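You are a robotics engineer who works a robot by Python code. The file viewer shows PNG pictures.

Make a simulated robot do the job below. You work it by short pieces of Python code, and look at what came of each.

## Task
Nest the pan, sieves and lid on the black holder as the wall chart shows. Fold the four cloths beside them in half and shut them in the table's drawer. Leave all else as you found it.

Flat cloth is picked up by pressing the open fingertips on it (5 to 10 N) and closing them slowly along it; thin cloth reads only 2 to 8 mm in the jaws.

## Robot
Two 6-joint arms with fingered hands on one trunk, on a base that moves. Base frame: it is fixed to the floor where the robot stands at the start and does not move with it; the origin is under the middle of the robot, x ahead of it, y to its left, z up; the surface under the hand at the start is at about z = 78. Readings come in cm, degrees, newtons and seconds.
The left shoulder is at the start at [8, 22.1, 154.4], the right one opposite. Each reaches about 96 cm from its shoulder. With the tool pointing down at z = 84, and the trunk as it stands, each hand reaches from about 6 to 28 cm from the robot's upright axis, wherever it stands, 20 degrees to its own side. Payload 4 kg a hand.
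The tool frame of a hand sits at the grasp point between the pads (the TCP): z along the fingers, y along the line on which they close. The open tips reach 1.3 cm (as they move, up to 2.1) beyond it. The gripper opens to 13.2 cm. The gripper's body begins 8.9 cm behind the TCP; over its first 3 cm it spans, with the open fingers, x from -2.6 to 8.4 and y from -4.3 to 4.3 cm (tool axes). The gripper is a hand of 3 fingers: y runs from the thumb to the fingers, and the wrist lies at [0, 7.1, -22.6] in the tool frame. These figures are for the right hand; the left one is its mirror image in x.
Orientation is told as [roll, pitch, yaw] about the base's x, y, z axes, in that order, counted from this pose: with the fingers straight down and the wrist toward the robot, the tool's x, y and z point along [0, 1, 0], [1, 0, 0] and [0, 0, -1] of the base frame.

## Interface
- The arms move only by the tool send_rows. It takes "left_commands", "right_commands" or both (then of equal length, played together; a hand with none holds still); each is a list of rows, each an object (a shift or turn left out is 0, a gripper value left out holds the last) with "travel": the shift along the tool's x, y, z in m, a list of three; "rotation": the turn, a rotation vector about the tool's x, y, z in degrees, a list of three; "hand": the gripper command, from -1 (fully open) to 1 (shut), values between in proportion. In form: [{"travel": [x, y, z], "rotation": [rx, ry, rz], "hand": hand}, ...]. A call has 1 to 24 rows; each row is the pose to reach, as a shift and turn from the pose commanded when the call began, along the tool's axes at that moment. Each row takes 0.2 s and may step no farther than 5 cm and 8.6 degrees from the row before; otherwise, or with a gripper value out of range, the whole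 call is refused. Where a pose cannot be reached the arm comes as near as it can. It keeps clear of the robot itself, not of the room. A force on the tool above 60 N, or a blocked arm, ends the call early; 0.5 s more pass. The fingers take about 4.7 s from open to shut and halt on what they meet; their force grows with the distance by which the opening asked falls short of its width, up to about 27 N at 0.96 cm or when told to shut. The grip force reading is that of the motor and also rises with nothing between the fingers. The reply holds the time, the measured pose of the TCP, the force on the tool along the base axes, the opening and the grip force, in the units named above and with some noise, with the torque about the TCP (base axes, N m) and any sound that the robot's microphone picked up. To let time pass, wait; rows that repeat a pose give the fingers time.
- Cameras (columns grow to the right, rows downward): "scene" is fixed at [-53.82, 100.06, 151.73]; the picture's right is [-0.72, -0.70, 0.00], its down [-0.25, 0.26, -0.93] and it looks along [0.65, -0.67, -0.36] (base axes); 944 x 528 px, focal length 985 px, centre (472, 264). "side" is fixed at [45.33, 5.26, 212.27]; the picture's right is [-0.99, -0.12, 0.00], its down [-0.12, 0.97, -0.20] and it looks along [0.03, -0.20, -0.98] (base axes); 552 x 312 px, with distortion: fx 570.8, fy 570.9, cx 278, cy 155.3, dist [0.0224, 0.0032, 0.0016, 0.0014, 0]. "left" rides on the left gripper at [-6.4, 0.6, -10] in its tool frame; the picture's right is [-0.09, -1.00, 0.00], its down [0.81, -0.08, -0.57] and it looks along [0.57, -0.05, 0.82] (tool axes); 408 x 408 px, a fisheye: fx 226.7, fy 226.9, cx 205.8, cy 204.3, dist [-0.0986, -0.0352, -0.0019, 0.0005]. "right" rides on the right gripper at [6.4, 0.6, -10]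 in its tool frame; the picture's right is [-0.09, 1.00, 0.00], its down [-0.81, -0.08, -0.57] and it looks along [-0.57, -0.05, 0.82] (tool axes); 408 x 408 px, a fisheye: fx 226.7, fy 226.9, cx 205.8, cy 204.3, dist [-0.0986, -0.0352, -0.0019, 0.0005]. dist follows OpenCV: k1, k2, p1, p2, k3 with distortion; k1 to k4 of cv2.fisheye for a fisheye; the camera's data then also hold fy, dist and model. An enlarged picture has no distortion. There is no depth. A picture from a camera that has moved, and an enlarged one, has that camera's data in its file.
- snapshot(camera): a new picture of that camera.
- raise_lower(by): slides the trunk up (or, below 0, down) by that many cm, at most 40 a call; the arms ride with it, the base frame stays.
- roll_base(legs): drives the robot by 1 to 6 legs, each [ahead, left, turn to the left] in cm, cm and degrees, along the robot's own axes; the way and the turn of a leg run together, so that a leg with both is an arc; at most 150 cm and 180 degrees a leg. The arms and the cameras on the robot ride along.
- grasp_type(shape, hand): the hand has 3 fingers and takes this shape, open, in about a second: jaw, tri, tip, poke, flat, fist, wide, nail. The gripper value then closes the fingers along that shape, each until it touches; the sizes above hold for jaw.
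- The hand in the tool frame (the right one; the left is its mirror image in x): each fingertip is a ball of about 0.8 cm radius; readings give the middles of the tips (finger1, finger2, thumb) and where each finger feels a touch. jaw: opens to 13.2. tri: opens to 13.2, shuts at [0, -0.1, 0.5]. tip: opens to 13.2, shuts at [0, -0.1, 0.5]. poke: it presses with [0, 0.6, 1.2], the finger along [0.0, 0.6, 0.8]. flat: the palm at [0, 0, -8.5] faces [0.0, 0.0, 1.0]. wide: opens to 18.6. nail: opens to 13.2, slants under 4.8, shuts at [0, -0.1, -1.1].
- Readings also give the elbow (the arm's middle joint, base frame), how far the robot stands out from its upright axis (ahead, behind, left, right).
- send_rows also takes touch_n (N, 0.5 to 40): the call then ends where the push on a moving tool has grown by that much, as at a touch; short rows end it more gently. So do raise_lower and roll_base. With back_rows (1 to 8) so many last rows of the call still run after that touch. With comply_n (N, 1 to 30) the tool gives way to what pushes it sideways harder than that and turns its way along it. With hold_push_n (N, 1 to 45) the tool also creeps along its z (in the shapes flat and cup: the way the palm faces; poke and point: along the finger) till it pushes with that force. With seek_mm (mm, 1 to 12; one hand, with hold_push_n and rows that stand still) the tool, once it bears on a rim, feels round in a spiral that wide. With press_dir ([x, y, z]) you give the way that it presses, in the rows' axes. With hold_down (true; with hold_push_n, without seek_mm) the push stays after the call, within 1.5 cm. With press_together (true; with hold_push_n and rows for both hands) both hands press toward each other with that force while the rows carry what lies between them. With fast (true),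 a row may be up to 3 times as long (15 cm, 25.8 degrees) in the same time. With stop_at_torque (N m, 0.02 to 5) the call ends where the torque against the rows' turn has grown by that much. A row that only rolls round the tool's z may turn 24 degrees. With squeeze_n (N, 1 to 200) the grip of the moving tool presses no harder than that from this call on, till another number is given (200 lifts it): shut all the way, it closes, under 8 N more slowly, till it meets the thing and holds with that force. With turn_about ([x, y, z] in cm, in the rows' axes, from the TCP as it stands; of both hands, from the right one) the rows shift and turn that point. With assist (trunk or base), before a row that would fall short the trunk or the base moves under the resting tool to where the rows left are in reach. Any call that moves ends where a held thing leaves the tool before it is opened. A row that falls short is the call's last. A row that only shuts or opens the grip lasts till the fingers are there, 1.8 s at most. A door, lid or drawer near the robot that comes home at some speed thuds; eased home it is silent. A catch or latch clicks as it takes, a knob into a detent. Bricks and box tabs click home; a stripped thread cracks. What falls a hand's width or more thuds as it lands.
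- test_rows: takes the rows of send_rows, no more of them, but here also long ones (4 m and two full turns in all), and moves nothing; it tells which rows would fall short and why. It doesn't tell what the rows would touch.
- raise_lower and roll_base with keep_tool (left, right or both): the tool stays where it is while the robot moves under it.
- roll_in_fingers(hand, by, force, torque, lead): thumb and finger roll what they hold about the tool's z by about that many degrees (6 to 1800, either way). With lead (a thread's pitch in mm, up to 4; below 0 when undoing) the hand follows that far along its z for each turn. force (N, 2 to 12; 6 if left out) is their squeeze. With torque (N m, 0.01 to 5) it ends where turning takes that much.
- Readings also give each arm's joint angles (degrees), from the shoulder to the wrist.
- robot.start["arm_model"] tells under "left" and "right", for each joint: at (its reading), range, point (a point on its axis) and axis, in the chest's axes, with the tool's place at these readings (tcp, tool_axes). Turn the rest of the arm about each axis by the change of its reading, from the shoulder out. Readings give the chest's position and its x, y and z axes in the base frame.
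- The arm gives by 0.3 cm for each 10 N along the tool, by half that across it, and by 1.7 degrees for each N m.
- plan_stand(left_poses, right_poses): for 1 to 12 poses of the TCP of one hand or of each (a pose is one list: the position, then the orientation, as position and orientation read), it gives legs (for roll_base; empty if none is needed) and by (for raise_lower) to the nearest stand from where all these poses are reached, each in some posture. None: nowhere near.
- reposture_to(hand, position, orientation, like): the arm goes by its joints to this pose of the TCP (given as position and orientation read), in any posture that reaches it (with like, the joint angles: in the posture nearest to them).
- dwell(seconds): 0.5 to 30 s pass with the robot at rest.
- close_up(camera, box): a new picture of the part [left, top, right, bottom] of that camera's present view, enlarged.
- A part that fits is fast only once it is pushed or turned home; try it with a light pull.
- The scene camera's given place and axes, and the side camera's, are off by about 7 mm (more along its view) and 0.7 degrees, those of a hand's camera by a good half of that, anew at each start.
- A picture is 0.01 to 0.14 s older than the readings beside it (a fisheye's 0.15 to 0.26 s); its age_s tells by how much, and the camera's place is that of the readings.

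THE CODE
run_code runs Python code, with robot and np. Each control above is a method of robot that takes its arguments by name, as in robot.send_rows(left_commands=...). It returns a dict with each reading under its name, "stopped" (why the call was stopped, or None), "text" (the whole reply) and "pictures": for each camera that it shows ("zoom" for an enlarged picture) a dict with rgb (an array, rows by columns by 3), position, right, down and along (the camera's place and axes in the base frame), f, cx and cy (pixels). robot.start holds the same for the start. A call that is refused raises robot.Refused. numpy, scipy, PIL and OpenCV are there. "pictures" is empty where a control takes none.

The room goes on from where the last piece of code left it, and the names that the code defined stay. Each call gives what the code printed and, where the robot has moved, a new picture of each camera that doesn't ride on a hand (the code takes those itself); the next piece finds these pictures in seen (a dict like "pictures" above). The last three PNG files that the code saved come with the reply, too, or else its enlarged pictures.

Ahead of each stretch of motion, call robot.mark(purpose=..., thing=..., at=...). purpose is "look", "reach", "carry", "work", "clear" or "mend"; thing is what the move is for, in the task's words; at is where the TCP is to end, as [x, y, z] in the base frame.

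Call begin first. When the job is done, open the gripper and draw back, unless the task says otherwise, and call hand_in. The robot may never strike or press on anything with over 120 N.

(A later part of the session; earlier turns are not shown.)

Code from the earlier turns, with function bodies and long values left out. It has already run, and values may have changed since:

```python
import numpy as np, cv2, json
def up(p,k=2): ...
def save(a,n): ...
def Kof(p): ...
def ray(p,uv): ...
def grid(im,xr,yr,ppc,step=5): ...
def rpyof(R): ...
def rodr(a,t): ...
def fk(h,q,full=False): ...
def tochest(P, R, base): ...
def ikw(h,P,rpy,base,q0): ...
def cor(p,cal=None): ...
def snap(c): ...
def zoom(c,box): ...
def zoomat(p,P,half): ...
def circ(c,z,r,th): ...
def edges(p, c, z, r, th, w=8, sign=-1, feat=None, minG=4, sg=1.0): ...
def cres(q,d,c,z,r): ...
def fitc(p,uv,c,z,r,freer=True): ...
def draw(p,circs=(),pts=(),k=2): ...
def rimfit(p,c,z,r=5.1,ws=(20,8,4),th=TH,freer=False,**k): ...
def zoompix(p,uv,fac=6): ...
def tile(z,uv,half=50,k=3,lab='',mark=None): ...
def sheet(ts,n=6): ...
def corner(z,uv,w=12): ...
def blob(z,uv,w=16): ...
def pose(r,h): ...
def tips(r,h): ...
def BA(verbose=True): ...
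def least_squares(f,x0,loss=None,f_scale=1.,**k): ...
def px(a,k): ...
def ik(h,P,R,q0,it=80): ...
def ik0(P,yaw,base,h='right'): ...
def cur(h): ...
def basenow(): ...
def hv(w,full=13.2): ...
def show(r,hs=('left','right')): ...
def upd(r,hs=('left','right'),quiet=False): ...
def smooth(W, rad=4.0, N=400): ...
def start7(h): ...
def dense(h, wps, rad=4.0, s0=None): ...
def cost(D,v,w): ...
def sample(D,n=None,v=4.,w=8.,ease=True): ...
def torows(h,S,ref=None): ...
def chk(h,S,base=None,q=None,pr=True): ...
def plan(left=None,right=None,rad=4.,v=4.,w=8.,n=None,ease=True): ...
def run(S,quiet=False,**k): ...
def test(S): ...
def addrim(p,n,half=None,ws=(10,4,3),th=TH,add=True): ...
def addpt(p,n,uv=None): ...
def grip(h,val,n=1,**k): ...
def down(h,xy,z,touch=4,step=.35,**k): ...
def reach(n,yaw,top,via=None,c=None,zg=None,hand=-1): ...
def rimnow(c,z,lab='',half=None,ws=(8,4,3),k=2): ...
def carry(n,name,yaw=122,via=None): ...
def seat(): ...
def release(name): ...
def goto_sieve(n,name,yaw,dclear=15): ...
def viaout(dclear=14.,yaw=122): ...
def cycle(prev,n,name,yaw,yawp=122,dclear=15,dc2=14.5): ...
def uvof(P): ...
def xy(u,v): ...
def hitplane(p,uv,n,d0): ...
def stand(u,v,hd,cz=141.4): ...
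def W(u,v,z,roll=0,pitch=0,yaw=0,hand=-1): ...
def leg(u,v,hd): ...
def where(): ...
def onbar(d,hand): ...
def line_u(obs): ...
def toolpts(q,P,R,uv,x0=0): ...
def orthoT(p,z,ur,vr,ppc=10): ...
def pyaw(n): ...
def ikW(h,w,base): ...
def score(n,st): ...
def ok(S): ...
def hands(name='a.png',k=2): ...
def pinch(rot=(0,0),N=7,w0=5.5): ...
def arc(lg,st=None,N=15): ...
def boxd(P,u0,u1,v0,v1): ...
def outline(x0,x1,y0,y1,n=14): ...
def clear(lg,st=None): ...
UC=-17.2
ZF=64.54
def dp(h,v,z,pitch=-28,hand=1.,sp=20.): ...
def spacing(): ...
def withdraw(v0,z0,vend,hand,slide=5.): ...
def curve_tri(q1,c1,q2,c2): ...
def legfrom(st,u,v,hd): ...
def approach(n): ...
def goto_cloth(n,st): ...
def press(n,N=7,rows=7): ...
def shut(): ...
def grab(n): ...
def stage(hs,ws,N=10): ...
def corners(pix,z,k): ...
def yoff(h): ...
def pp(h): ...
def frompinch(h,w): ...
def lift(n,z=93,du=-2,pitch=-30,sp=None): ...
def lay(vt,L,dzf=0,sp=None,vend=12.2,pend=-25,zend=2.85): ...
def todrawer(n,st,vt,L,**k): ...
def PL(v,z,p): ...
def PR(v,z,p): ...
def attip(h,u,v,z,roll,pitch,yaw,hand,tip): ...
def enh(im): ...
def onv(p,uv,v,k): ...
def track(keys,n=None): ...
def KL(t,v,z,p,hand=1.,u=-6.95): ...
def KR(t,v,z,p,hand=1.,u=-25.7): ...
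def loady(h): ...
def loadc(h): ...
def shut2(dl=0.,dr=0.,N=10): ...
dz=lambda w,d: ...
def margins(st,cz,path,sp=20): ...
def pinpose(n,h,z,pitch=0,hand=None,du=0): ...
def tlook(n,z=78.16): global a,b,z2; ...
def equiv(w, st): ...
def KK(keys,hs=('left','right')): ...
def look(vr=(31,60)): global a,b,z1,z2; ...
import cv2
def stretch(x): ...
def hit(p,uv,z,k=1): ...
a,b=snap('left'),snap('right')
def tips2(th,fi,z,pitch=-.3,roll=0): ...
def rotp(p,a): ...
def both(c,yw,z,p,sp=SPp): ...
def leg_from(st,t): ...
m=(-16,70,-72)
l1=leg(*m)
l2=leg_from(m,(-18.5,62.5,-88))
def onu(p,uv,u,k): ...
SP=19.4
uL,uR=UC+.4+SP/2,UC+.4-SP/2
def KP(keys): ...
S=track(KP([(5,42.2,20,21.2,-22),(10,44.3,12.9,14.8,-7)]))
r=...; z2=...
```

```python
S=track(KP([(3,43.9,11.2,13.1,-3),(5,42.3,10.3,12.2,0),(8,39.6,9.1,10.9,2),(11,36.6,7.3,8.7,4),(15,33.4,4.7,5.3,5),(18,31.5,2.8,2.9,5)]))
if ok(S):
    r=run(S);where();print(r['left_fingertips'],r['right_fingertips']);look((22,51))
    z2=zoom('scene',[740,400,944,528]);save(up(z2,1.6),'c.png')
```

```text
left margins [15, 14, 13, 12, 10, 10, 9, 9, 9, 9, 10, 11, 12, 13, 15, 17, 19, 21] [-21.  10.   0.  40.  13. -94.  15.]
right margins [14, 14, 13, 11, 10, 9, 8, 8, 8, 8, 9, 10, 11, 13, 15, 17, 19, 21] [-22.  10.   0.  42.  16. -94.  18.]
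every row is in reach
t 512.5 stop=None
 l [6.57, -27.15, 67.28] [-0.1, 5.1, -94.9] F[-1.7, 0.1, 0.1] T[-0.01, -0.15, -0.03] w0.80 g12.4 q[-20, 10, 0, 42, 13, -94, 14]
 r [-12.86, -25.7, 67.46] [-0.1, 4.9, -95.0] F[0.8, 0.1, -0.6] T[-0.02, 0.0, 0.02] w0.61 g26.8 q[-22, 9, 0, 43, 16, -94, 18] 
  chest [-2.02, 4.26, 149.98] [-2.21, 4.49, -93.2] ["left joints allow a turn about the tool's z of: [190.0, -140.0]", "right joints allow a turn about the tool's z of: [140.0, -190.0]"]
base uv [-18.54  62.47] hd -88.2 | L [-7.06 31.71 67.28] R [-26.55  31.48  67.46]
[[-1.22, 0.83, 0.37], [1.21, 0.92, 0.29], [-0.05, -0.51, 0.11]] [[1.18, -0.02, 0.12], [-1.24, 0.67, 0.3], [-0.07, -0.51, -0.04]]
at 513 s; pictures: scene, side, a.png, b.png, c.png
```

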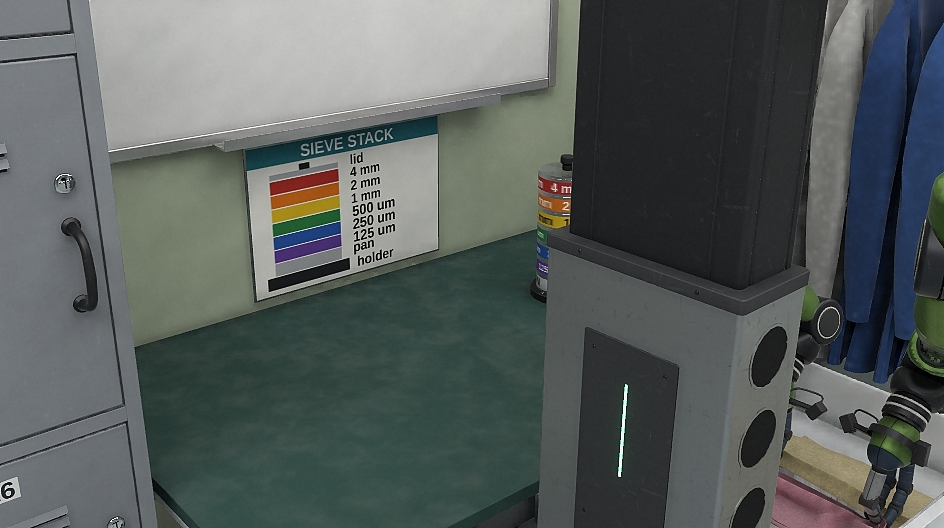

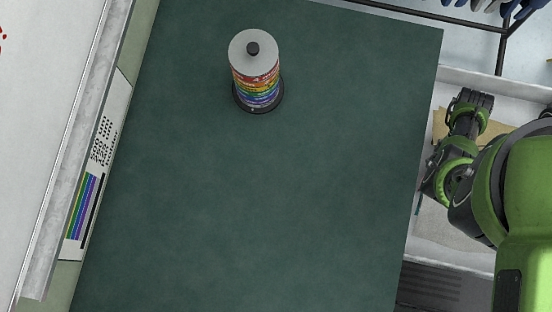

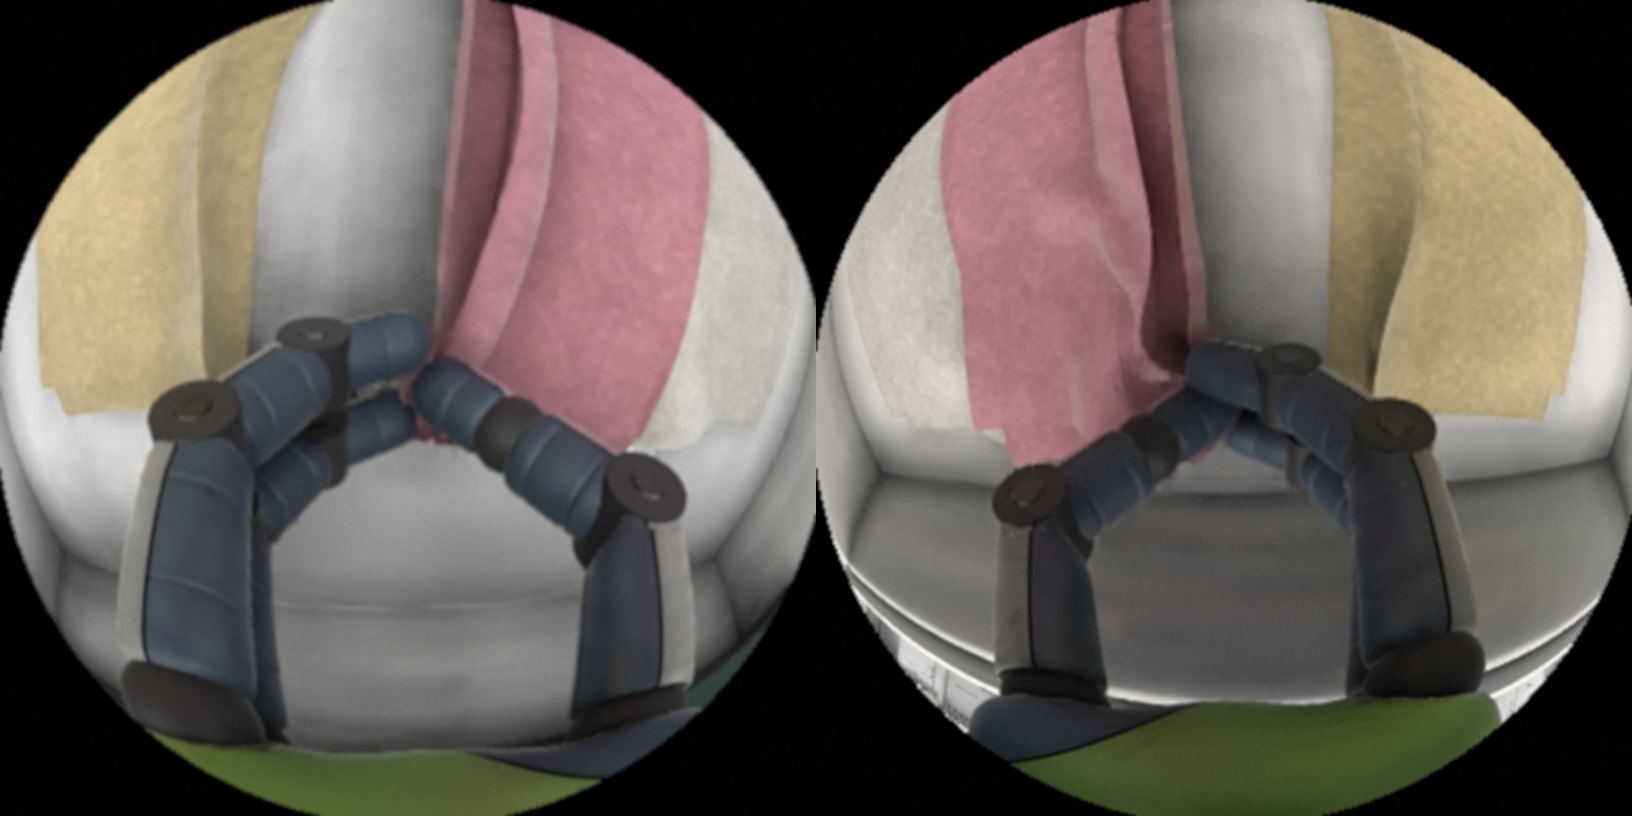

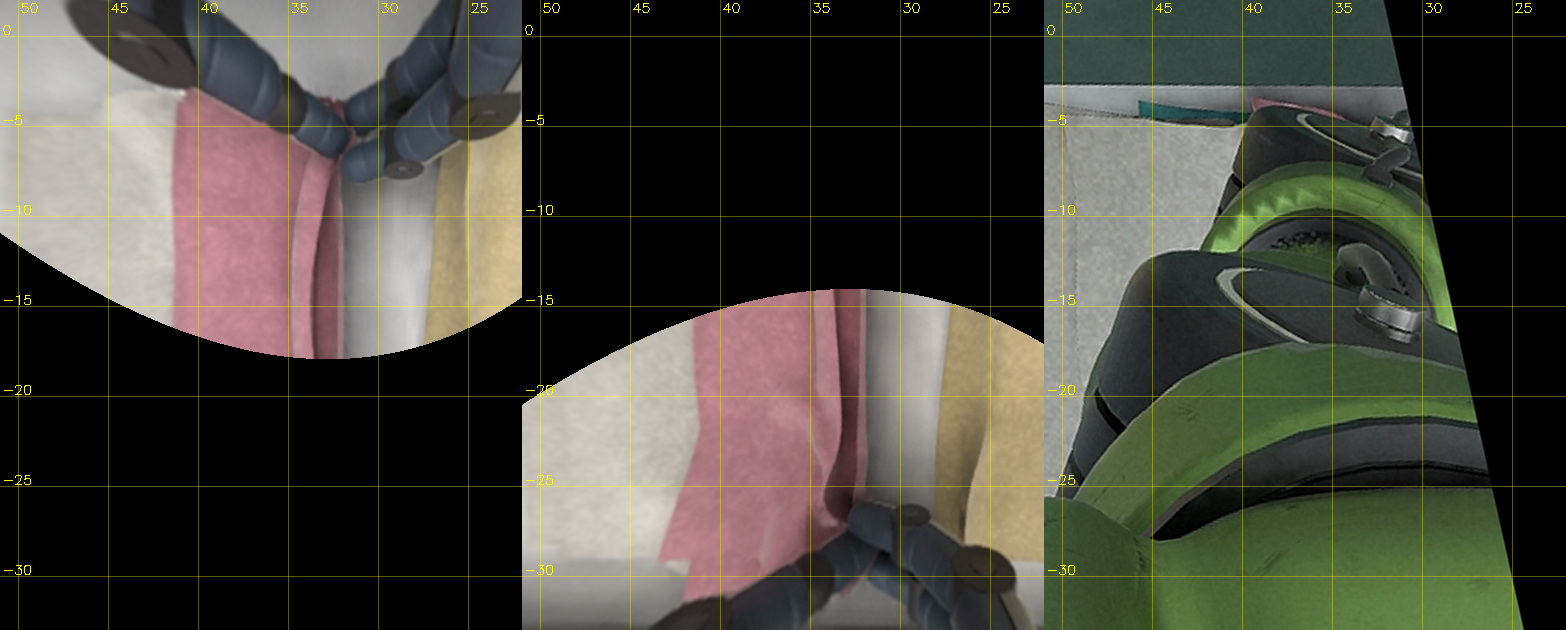

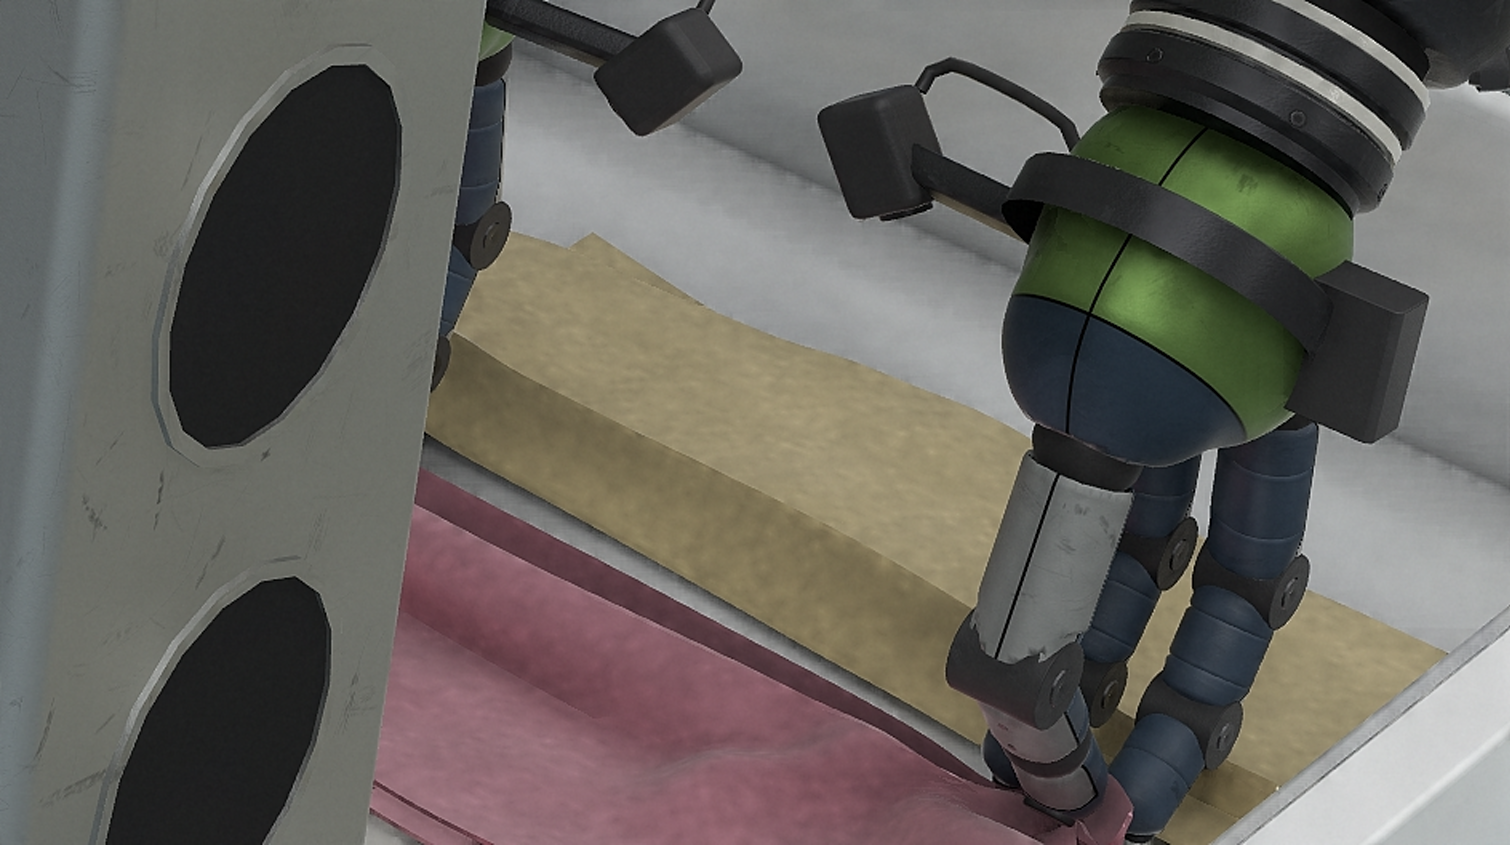

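```python
za=zoom('left',[230,120,380,250]);zb=zoom('right',[50,130,200,260])
save(np.hstack([cv2.resize(stretch(za['rgb']),(800,800)),cv2.resize(stretch(zb['rgb']),(800,800))]),'a.png')
z1=zoom('side',[405,150,465,230]);save(up(z1,2),'b.png')
for zz in(ZF+1,ZF+2,ZF+3): print(np.round(hit(b,[(159,432),(187,430),(197,462)],zz,2),1).tolist())
```

```text
[[-29.3, 42.6, 65.5], [-29.2, 40.9, 65.5], [-31.0, 41.2, 65.5]]
[[-28.6, 41.6, 66.5], [-28.5, 40.0, 66.5], [-30.0, 40.2, 66.5]]
[[-27.8, 40.5, 67.5], [-27.7, 39.1, 67.5], [-29.1, 39.3, 67.5]]
at 513 s; pictures: a.png, b.png
```

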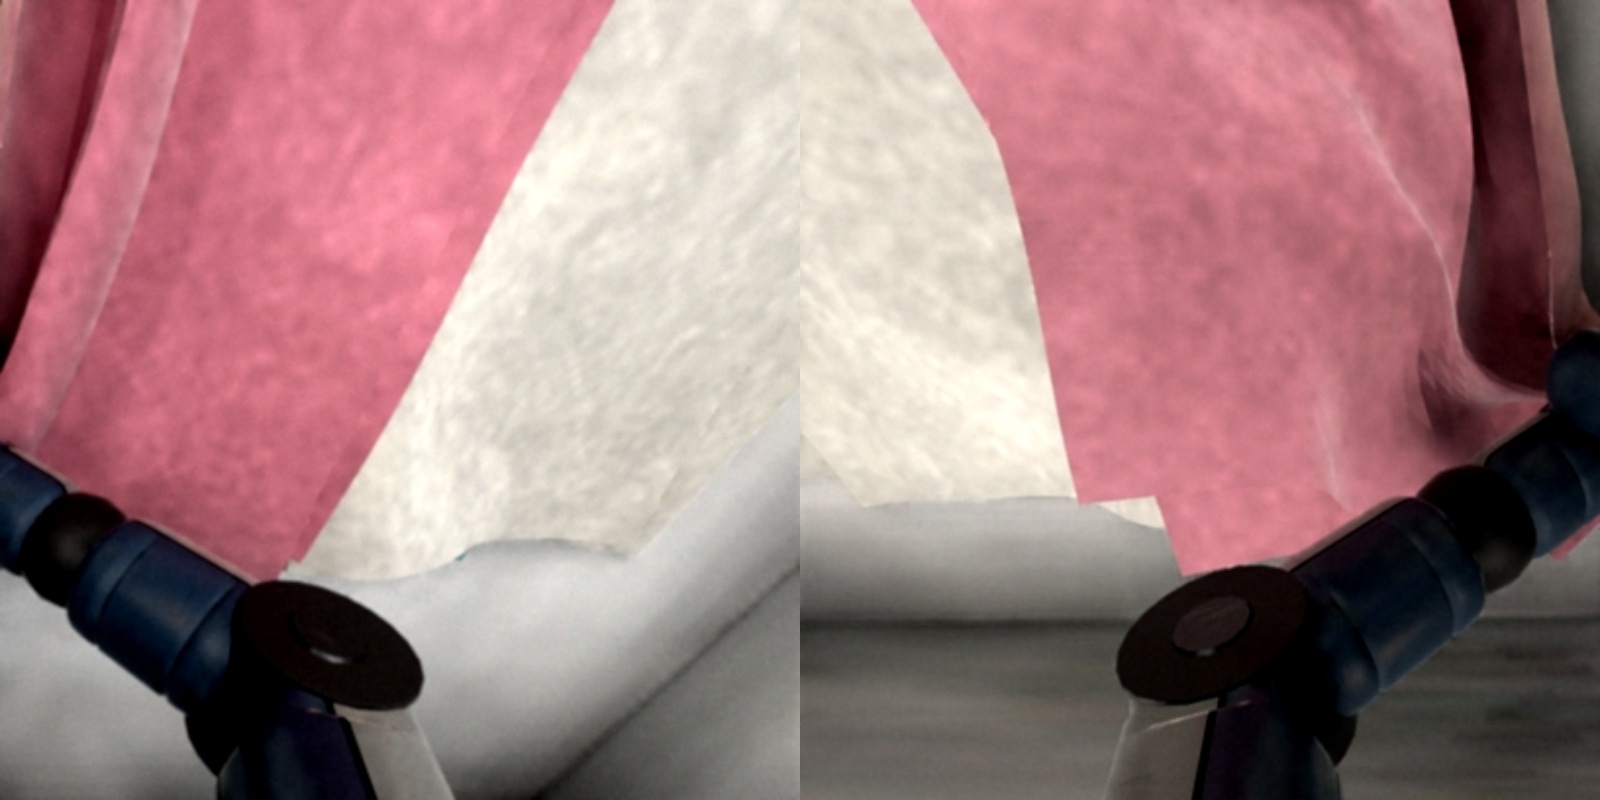

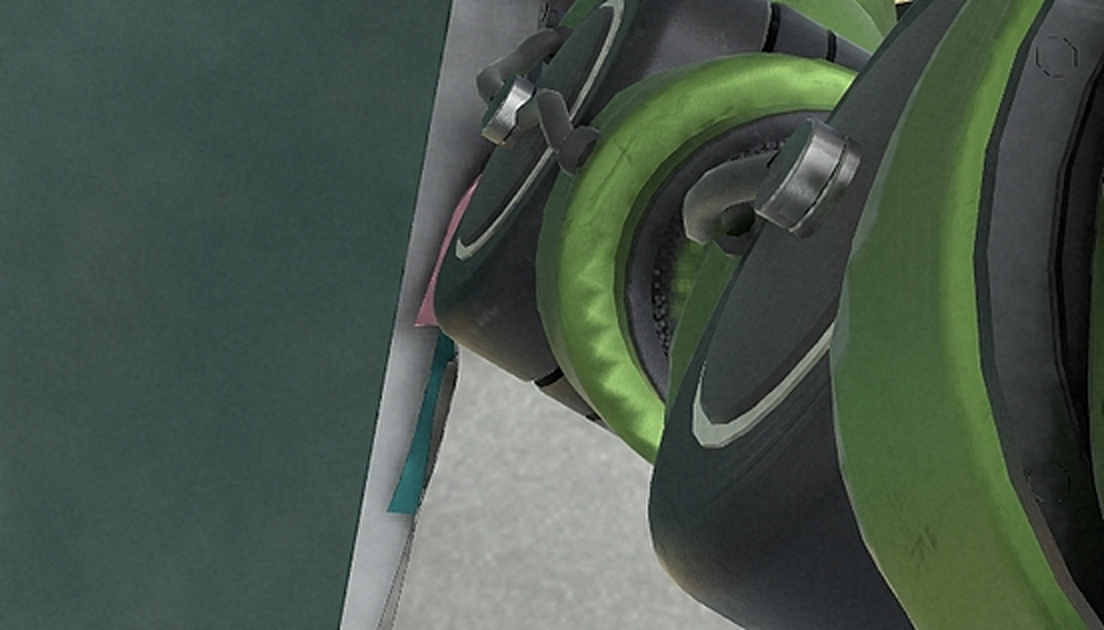

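```python
c=xy(UC,28);robot.mark(purpose='clear',thing='pink cloth',at=[float(c[0]),float(c[1]),ZF+18])
S=track(KP([(2,31.3,2.85,2.95,4,hv(1.7)),(5,30.8,3.1,3.2,-3,hv(2.9)),(10,27.6,3.7,3.7,-15,hv(2.9)),(13,27.2,8.5,8.5,-20,hv(2.9)),(18,28.5,18,18,-28,hv(3.4))]))
if ok(S):
    r=run(S);where();print(r['left_fingertips'],r['right_fingertips']);look((22,51))
    z2=zoom('scene',[740,400,944,528]);save(up(z2,1.6),'c.png')
```

```text
left margins [21, 21, 21, 22, 24, 25, 27, 29, 30, 32, 31, 29, 27, 26, 24, 23, 22, 21] [-29. -19.   0. 103.   5. -94.  27.]
right margins [21, 22, 22, 23, 24, 26, 28, 29, 31, 33, 32, 30, 28, 27, 25, 24, 23, 21] [-31. -19.   0. 103.   7. -94.  33.]
every row is in reach
t 516.7 stop=None
 l [6.27, -30.15, 82.56] [0.3, -28.0, -95.0] F[-0.1, 0.5, 0.8] T[-0.04, -0.02, 0.01] w3.33 g0.1 q[-29, -19, 0, 103, 5, -94, 27]
 r [-13.02, -28.64, 82.57] [0.2, -28.0, -95.1] F[0.0, 2.9, -0.3] T[-0.47, 0.0, -0.01] w3.39 g0.1 q[-32, -19, 0, 103, 7, -94, 33] 
  chest [-2.02, 4.4, 149.98] [-2.21, 4.49, -93.2] ["left joints allow a turn about the tool's z of: [210.0, -130.0]", "right joints allow a turn about the tool's z of: [120.0, -220.0]"]
base uv [-18.54  62.47] hd -88.2 | L [-7.1  28.69 82.56] R [-26.45  28.53  82.57]
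[[-1.17, 2.54, 0.58], [1.28, 2.51, 0.64], [-0.04, -2.59, 0.39]] [[1.23, 2.58, 0.52], [-1.09, 2.41, 0.54], [0.0, -2.63, 0.35]]
at 517 s; pictures: scene, side, a.png, b.png, c.png
```

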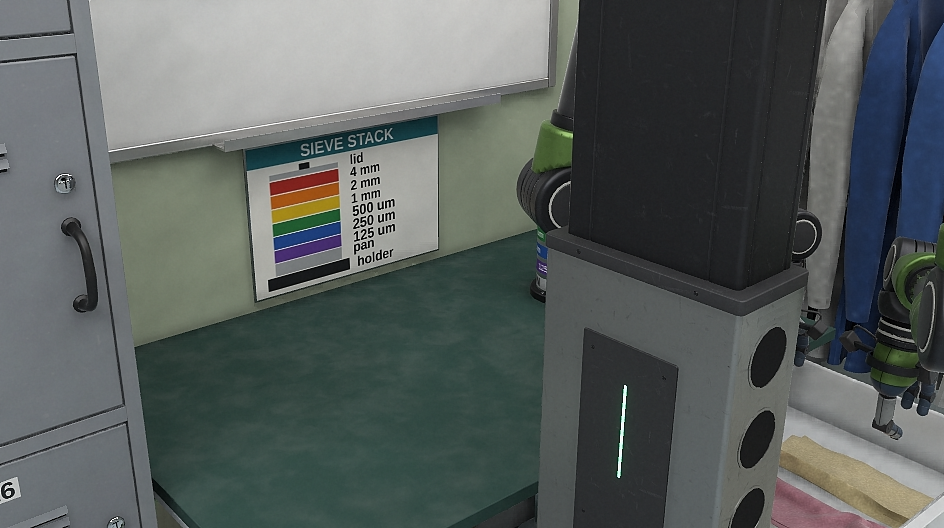

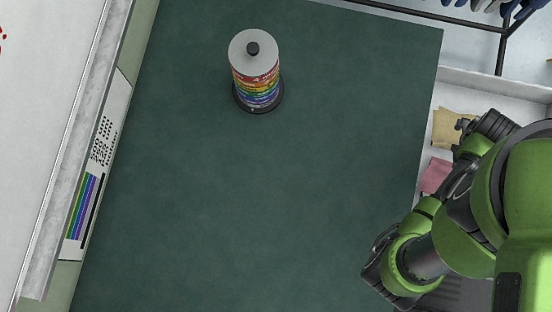

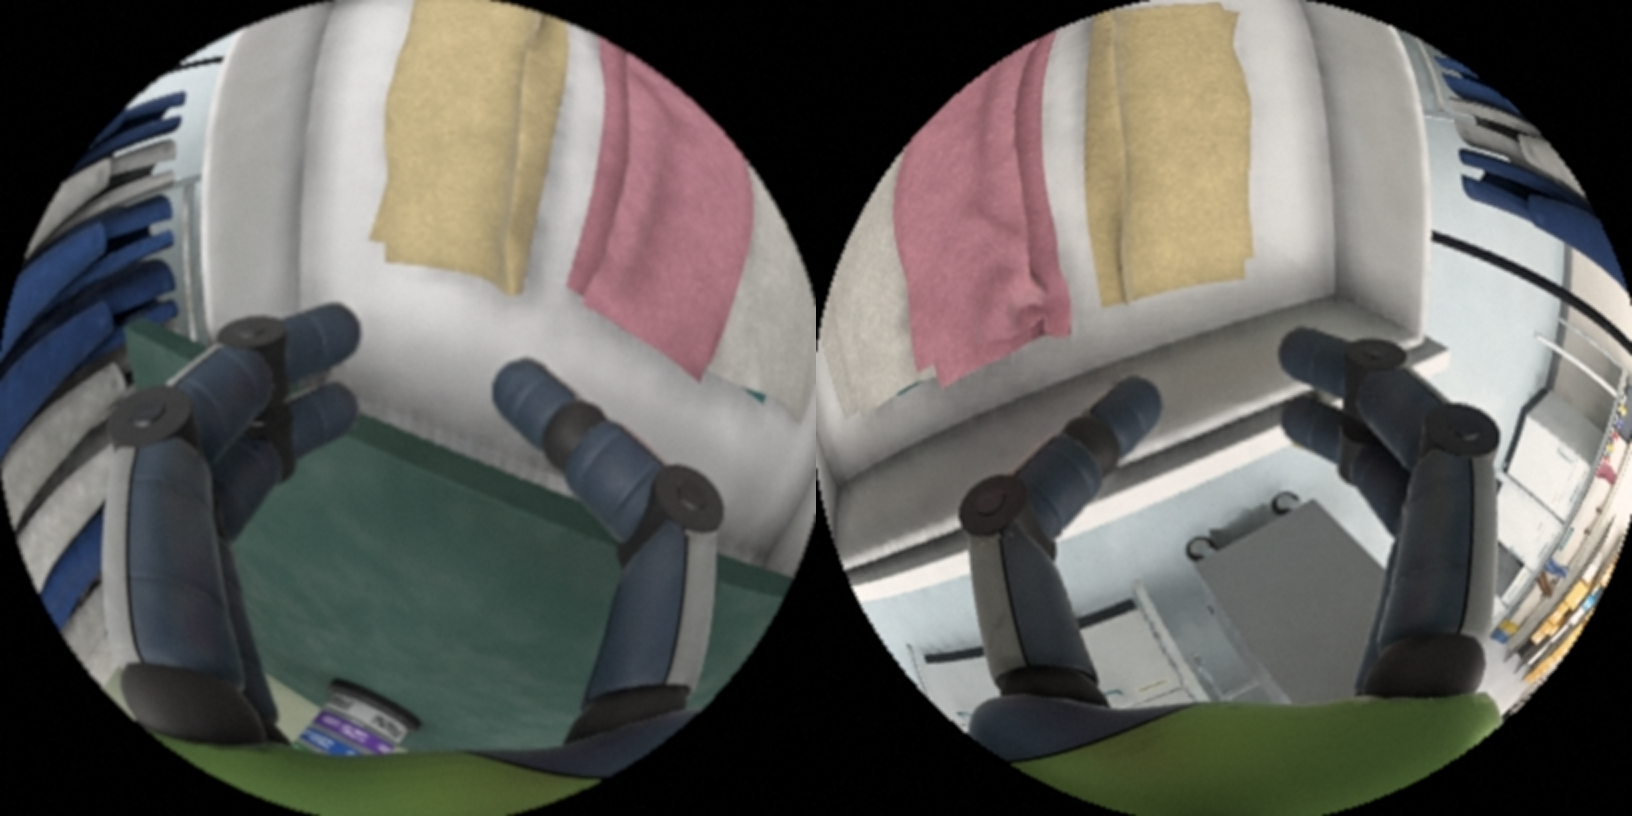

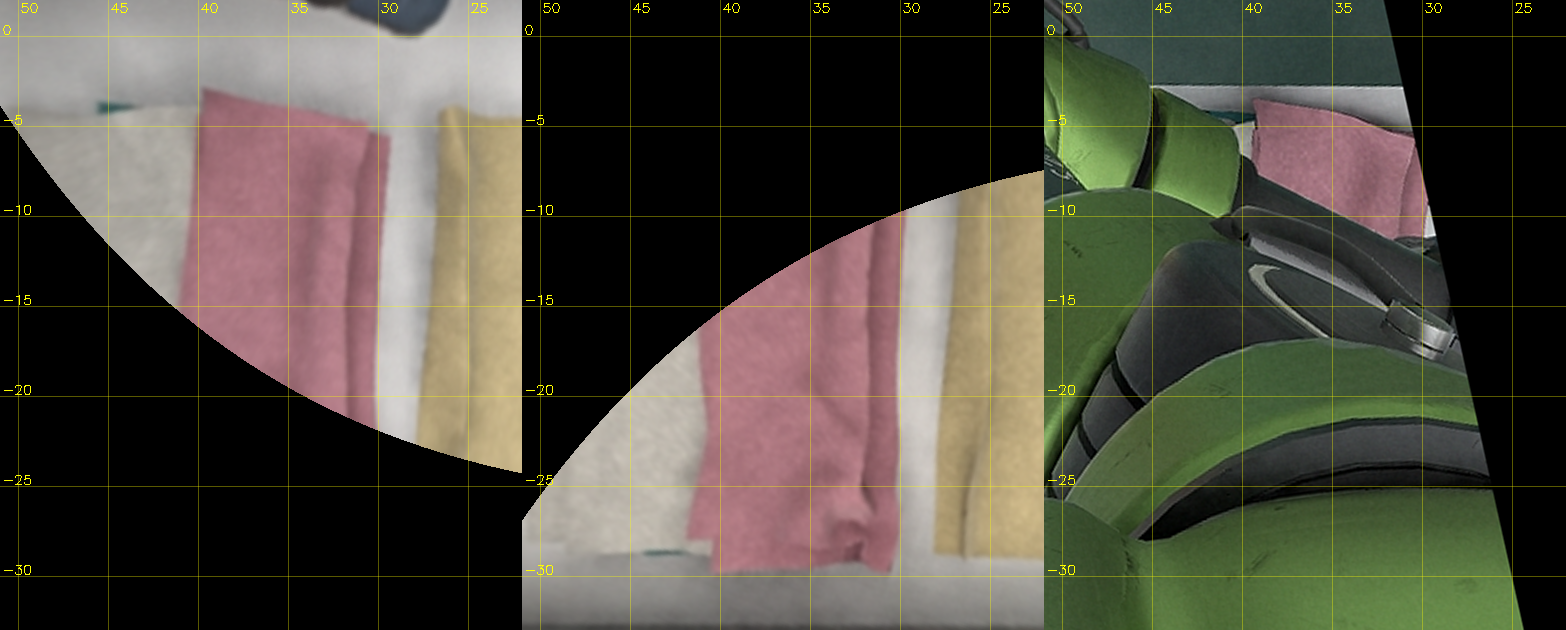

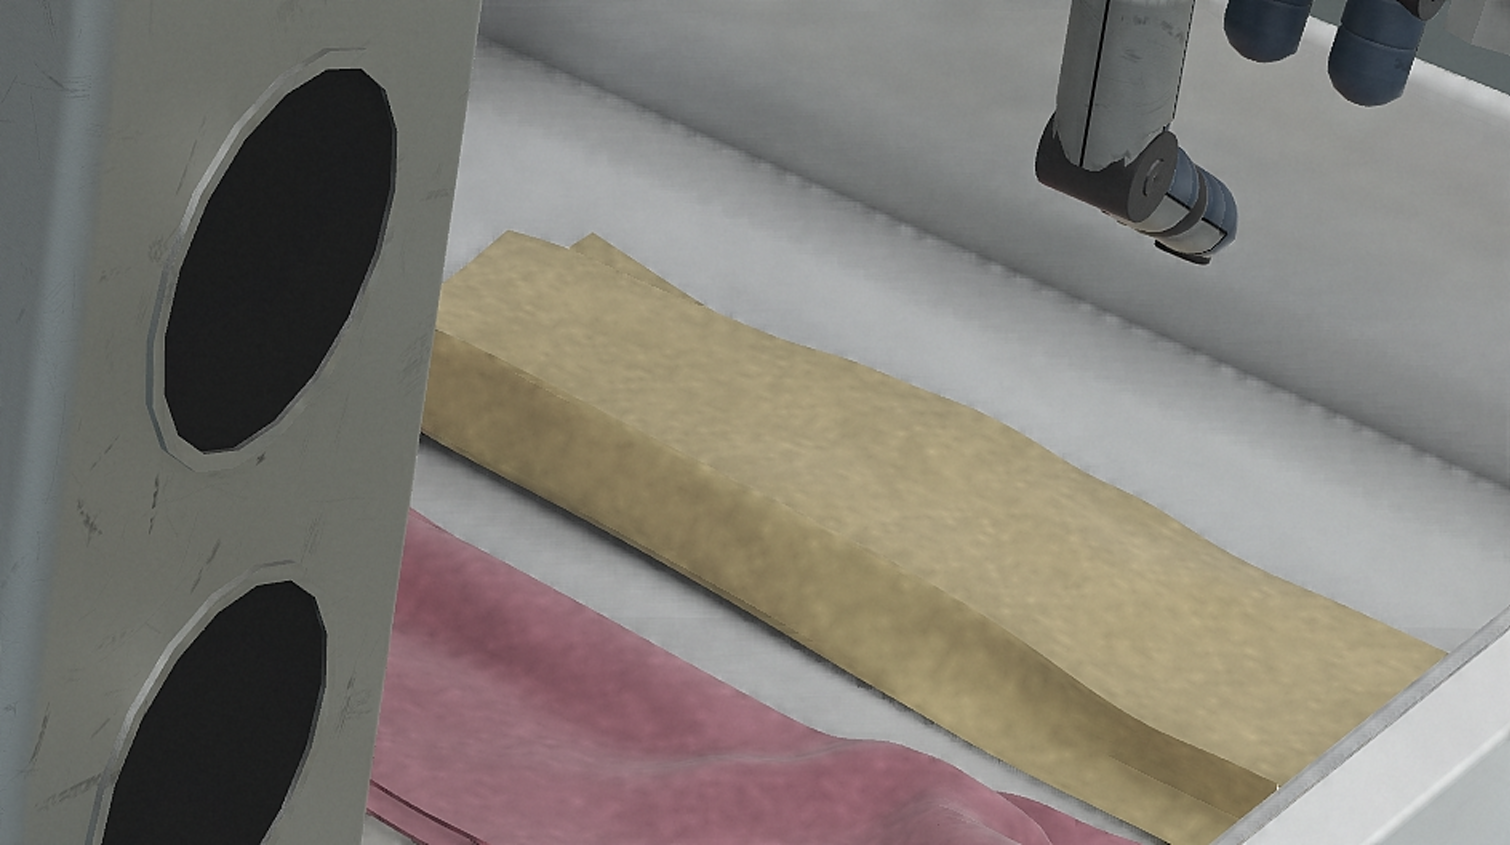

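```python
za=zoom('left',[265,105,385,215]);zb=zoom('right',[25,110,145,215])
save(np.hstack([cv2.resize(stretch(za['rgb']),(800,800)),cv2.resize(stretch(zb['rgb']),(800,800))]),'a.png')
za=zoom('left',[170,70,290,170]);zb=zoom('right',[120,80,240,180])
save(np.hstack([cv2.resize(stretch(za['rgb']),(800,800)),cv2.resize(stretch(zb['rgb']),(800,800))]),'b.png')
z1=zoom('side',[408,140,460,205]);save(up(z1,2),'c.png')
```

```text
at 517 s; pictures: a.png, b.png, c.png
```

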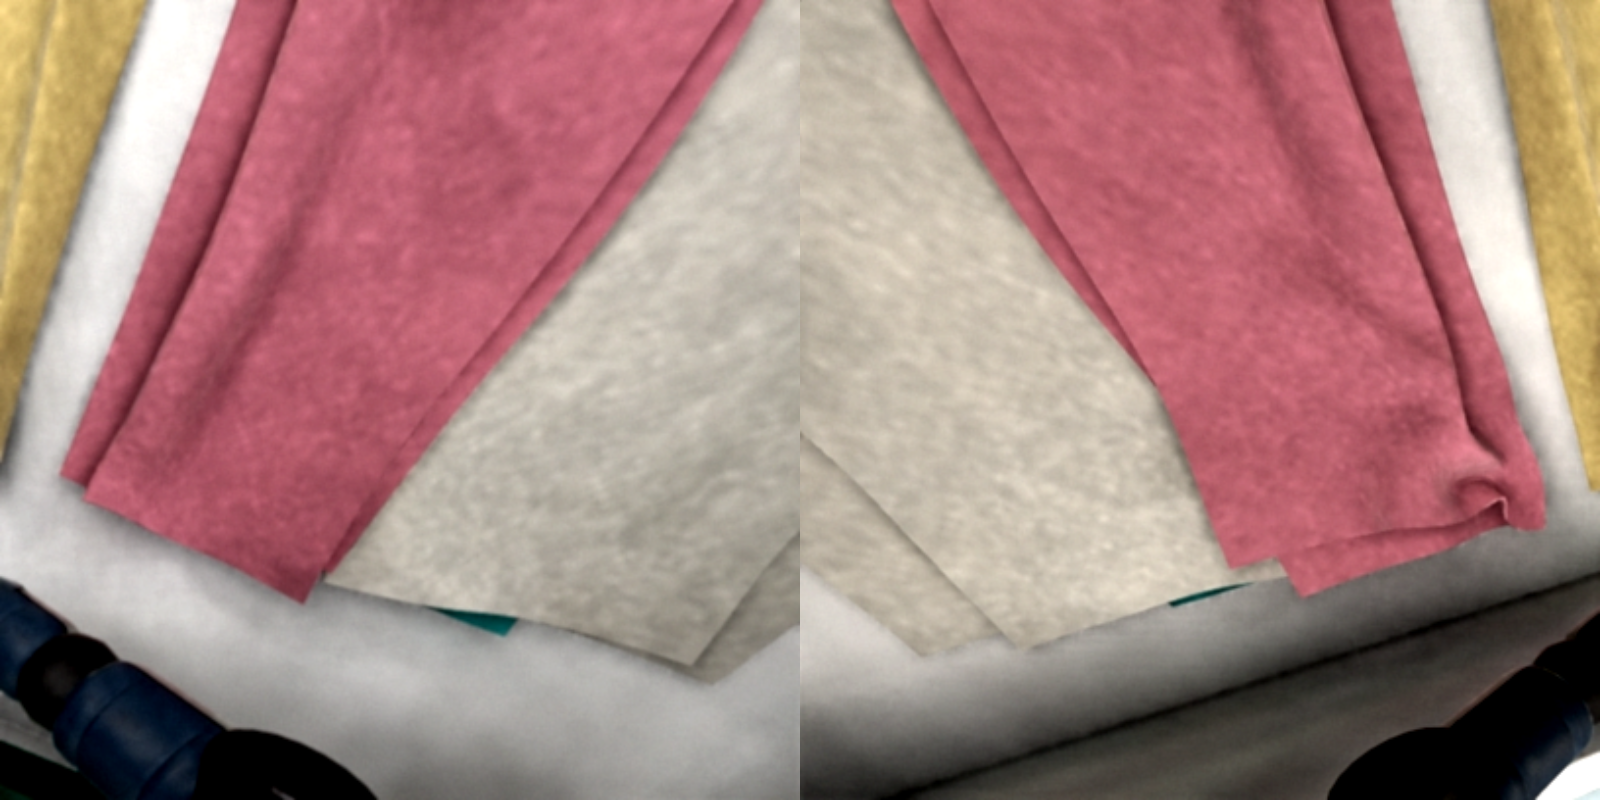

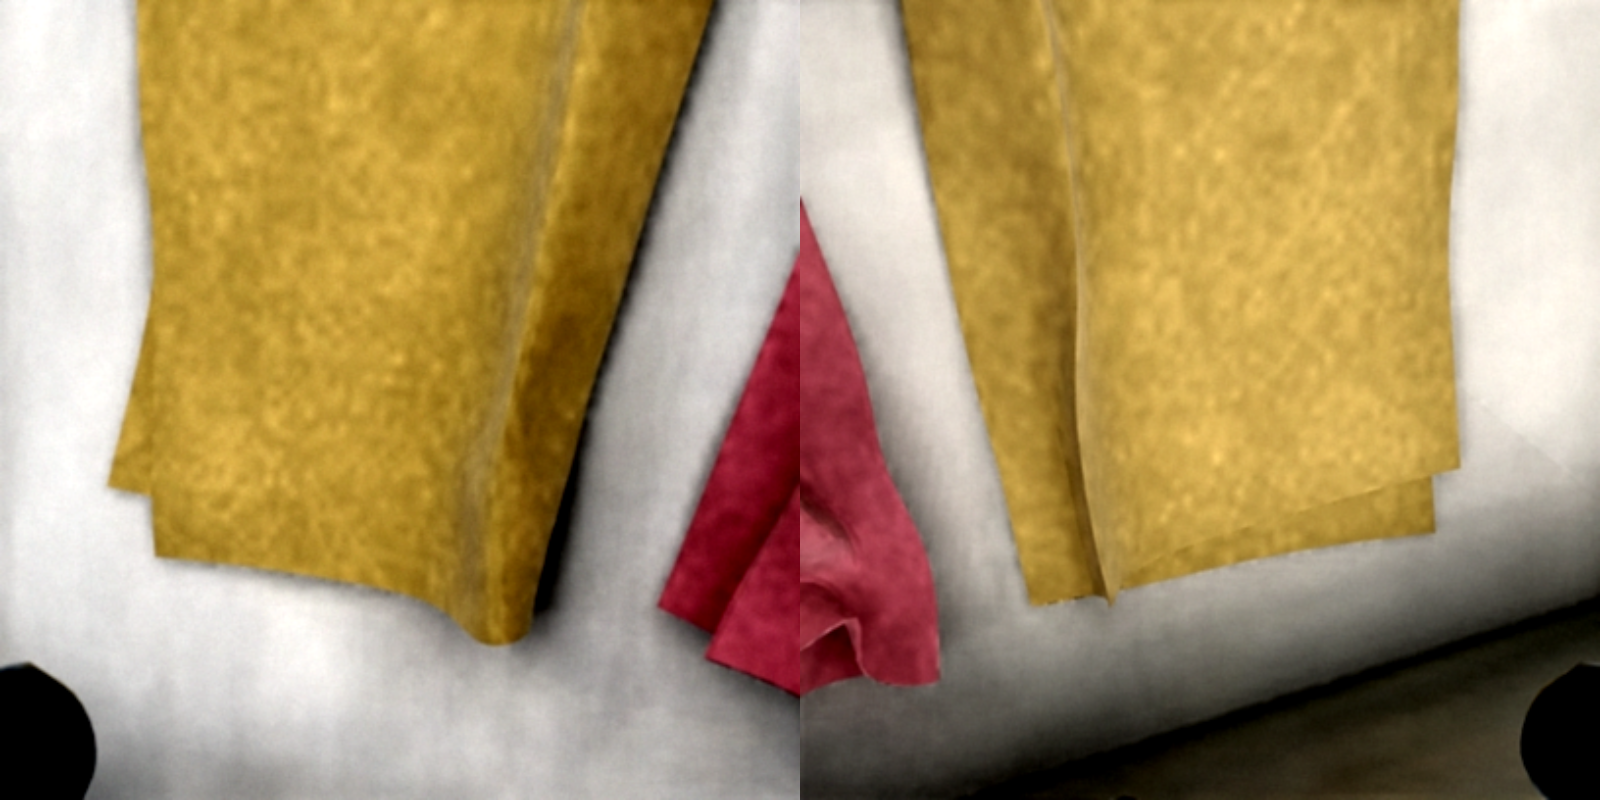

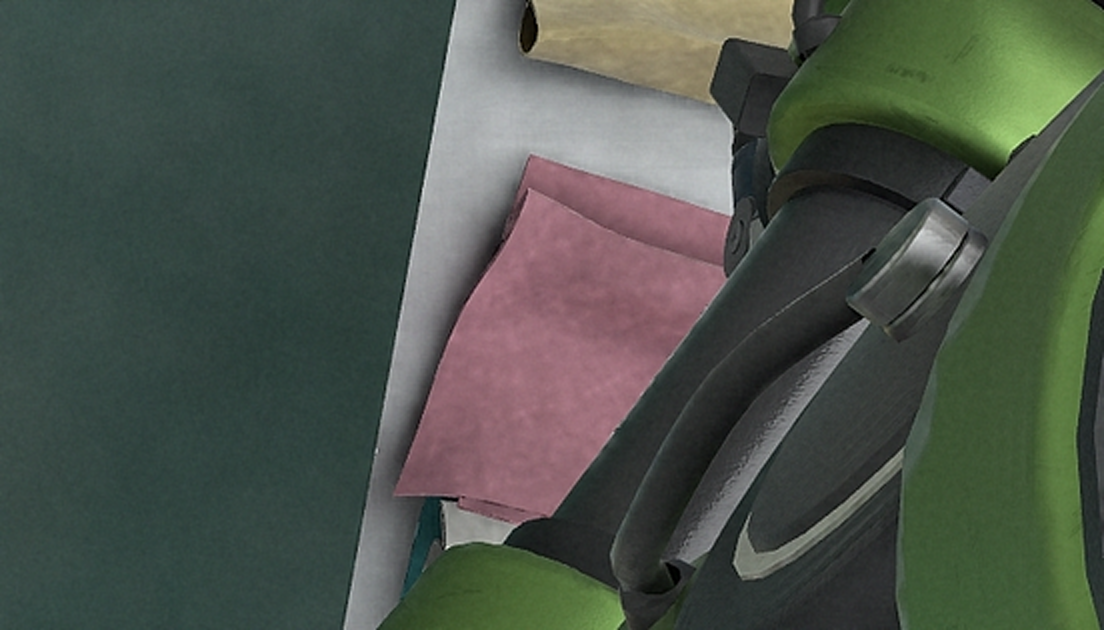

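```python
za=zoom('left',[265,105,385,215]);zb=zoom('right',[25,110,145,215])
ka=800/za['rgb'].shape[1];print(za['rgb'].shape,zb['rgb'].shape)
def hz(p,pts,z,off=0):
    sh=p['rgb'].shape;P=np.array(pts,float)-[off,0];P*=[sh[1]/800,sh[0]/800];return np.round(hit(p,P,z)[:,:2],1).tolist()
print('white L top',hz(za,[(692,665),(799,531)],ZF+.6),'bottom',hz(za,[(712,684),(799,625)],ZF+.3))
print('white R top',hz(zb,[(1027,650),(802,435)],ZF+.6,800),'bottom',hz(zb,[(922,656),(802,568)],ZF+.3,800))
print('pink R top',hz(zb,[(1229,569)],ZF+2.4,800),'bottom',hz(zb,[(1304,598)],ZF+1.8,800))
print('pink L top',hz(za,[(303,603)],ZF+2.0),'bottom',hz(za,[(326,575)],ZF+1.6))
a,b=snap('left'),snap('right');z2=zoom('scene',[760,470,860,528])
zc=zoom('left',[320,70,408,230]);zd=zoom('right',[0,70,90,230])
vr=(34,58);ur=(-33,0)
save(np.hstack([grid(stretch(orthoT(p,ZF+.5,ur,vr,22)),ur,vr,22) for p in(zc,zd)]),'a.png')
save(np.hstack([cv2.resize(stretch(p['rgb']),(800,800)) for p in(zc,zd)]),'b.png')
```

```text
(408, 408, 3) (408, 408, 3)
white L top [[-4.7, 51.0], [-9.2, 50.1]] bottom [[-4.2, 51.9], [-6.6, 52.2]]
white R top [[-29.7, 48.2], [-22.3, 48.4]] bottom [[-29.1, 50.6], [-25.7, 50.9]]
pink R top [[-28.1, 41.2]] bottom [[-30.1, 40.0]]
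pink L top [[-3.8, 40.2]] bottom [[-4.9, 40.5]]
at 517 s; pictures: a.png, b.png
```

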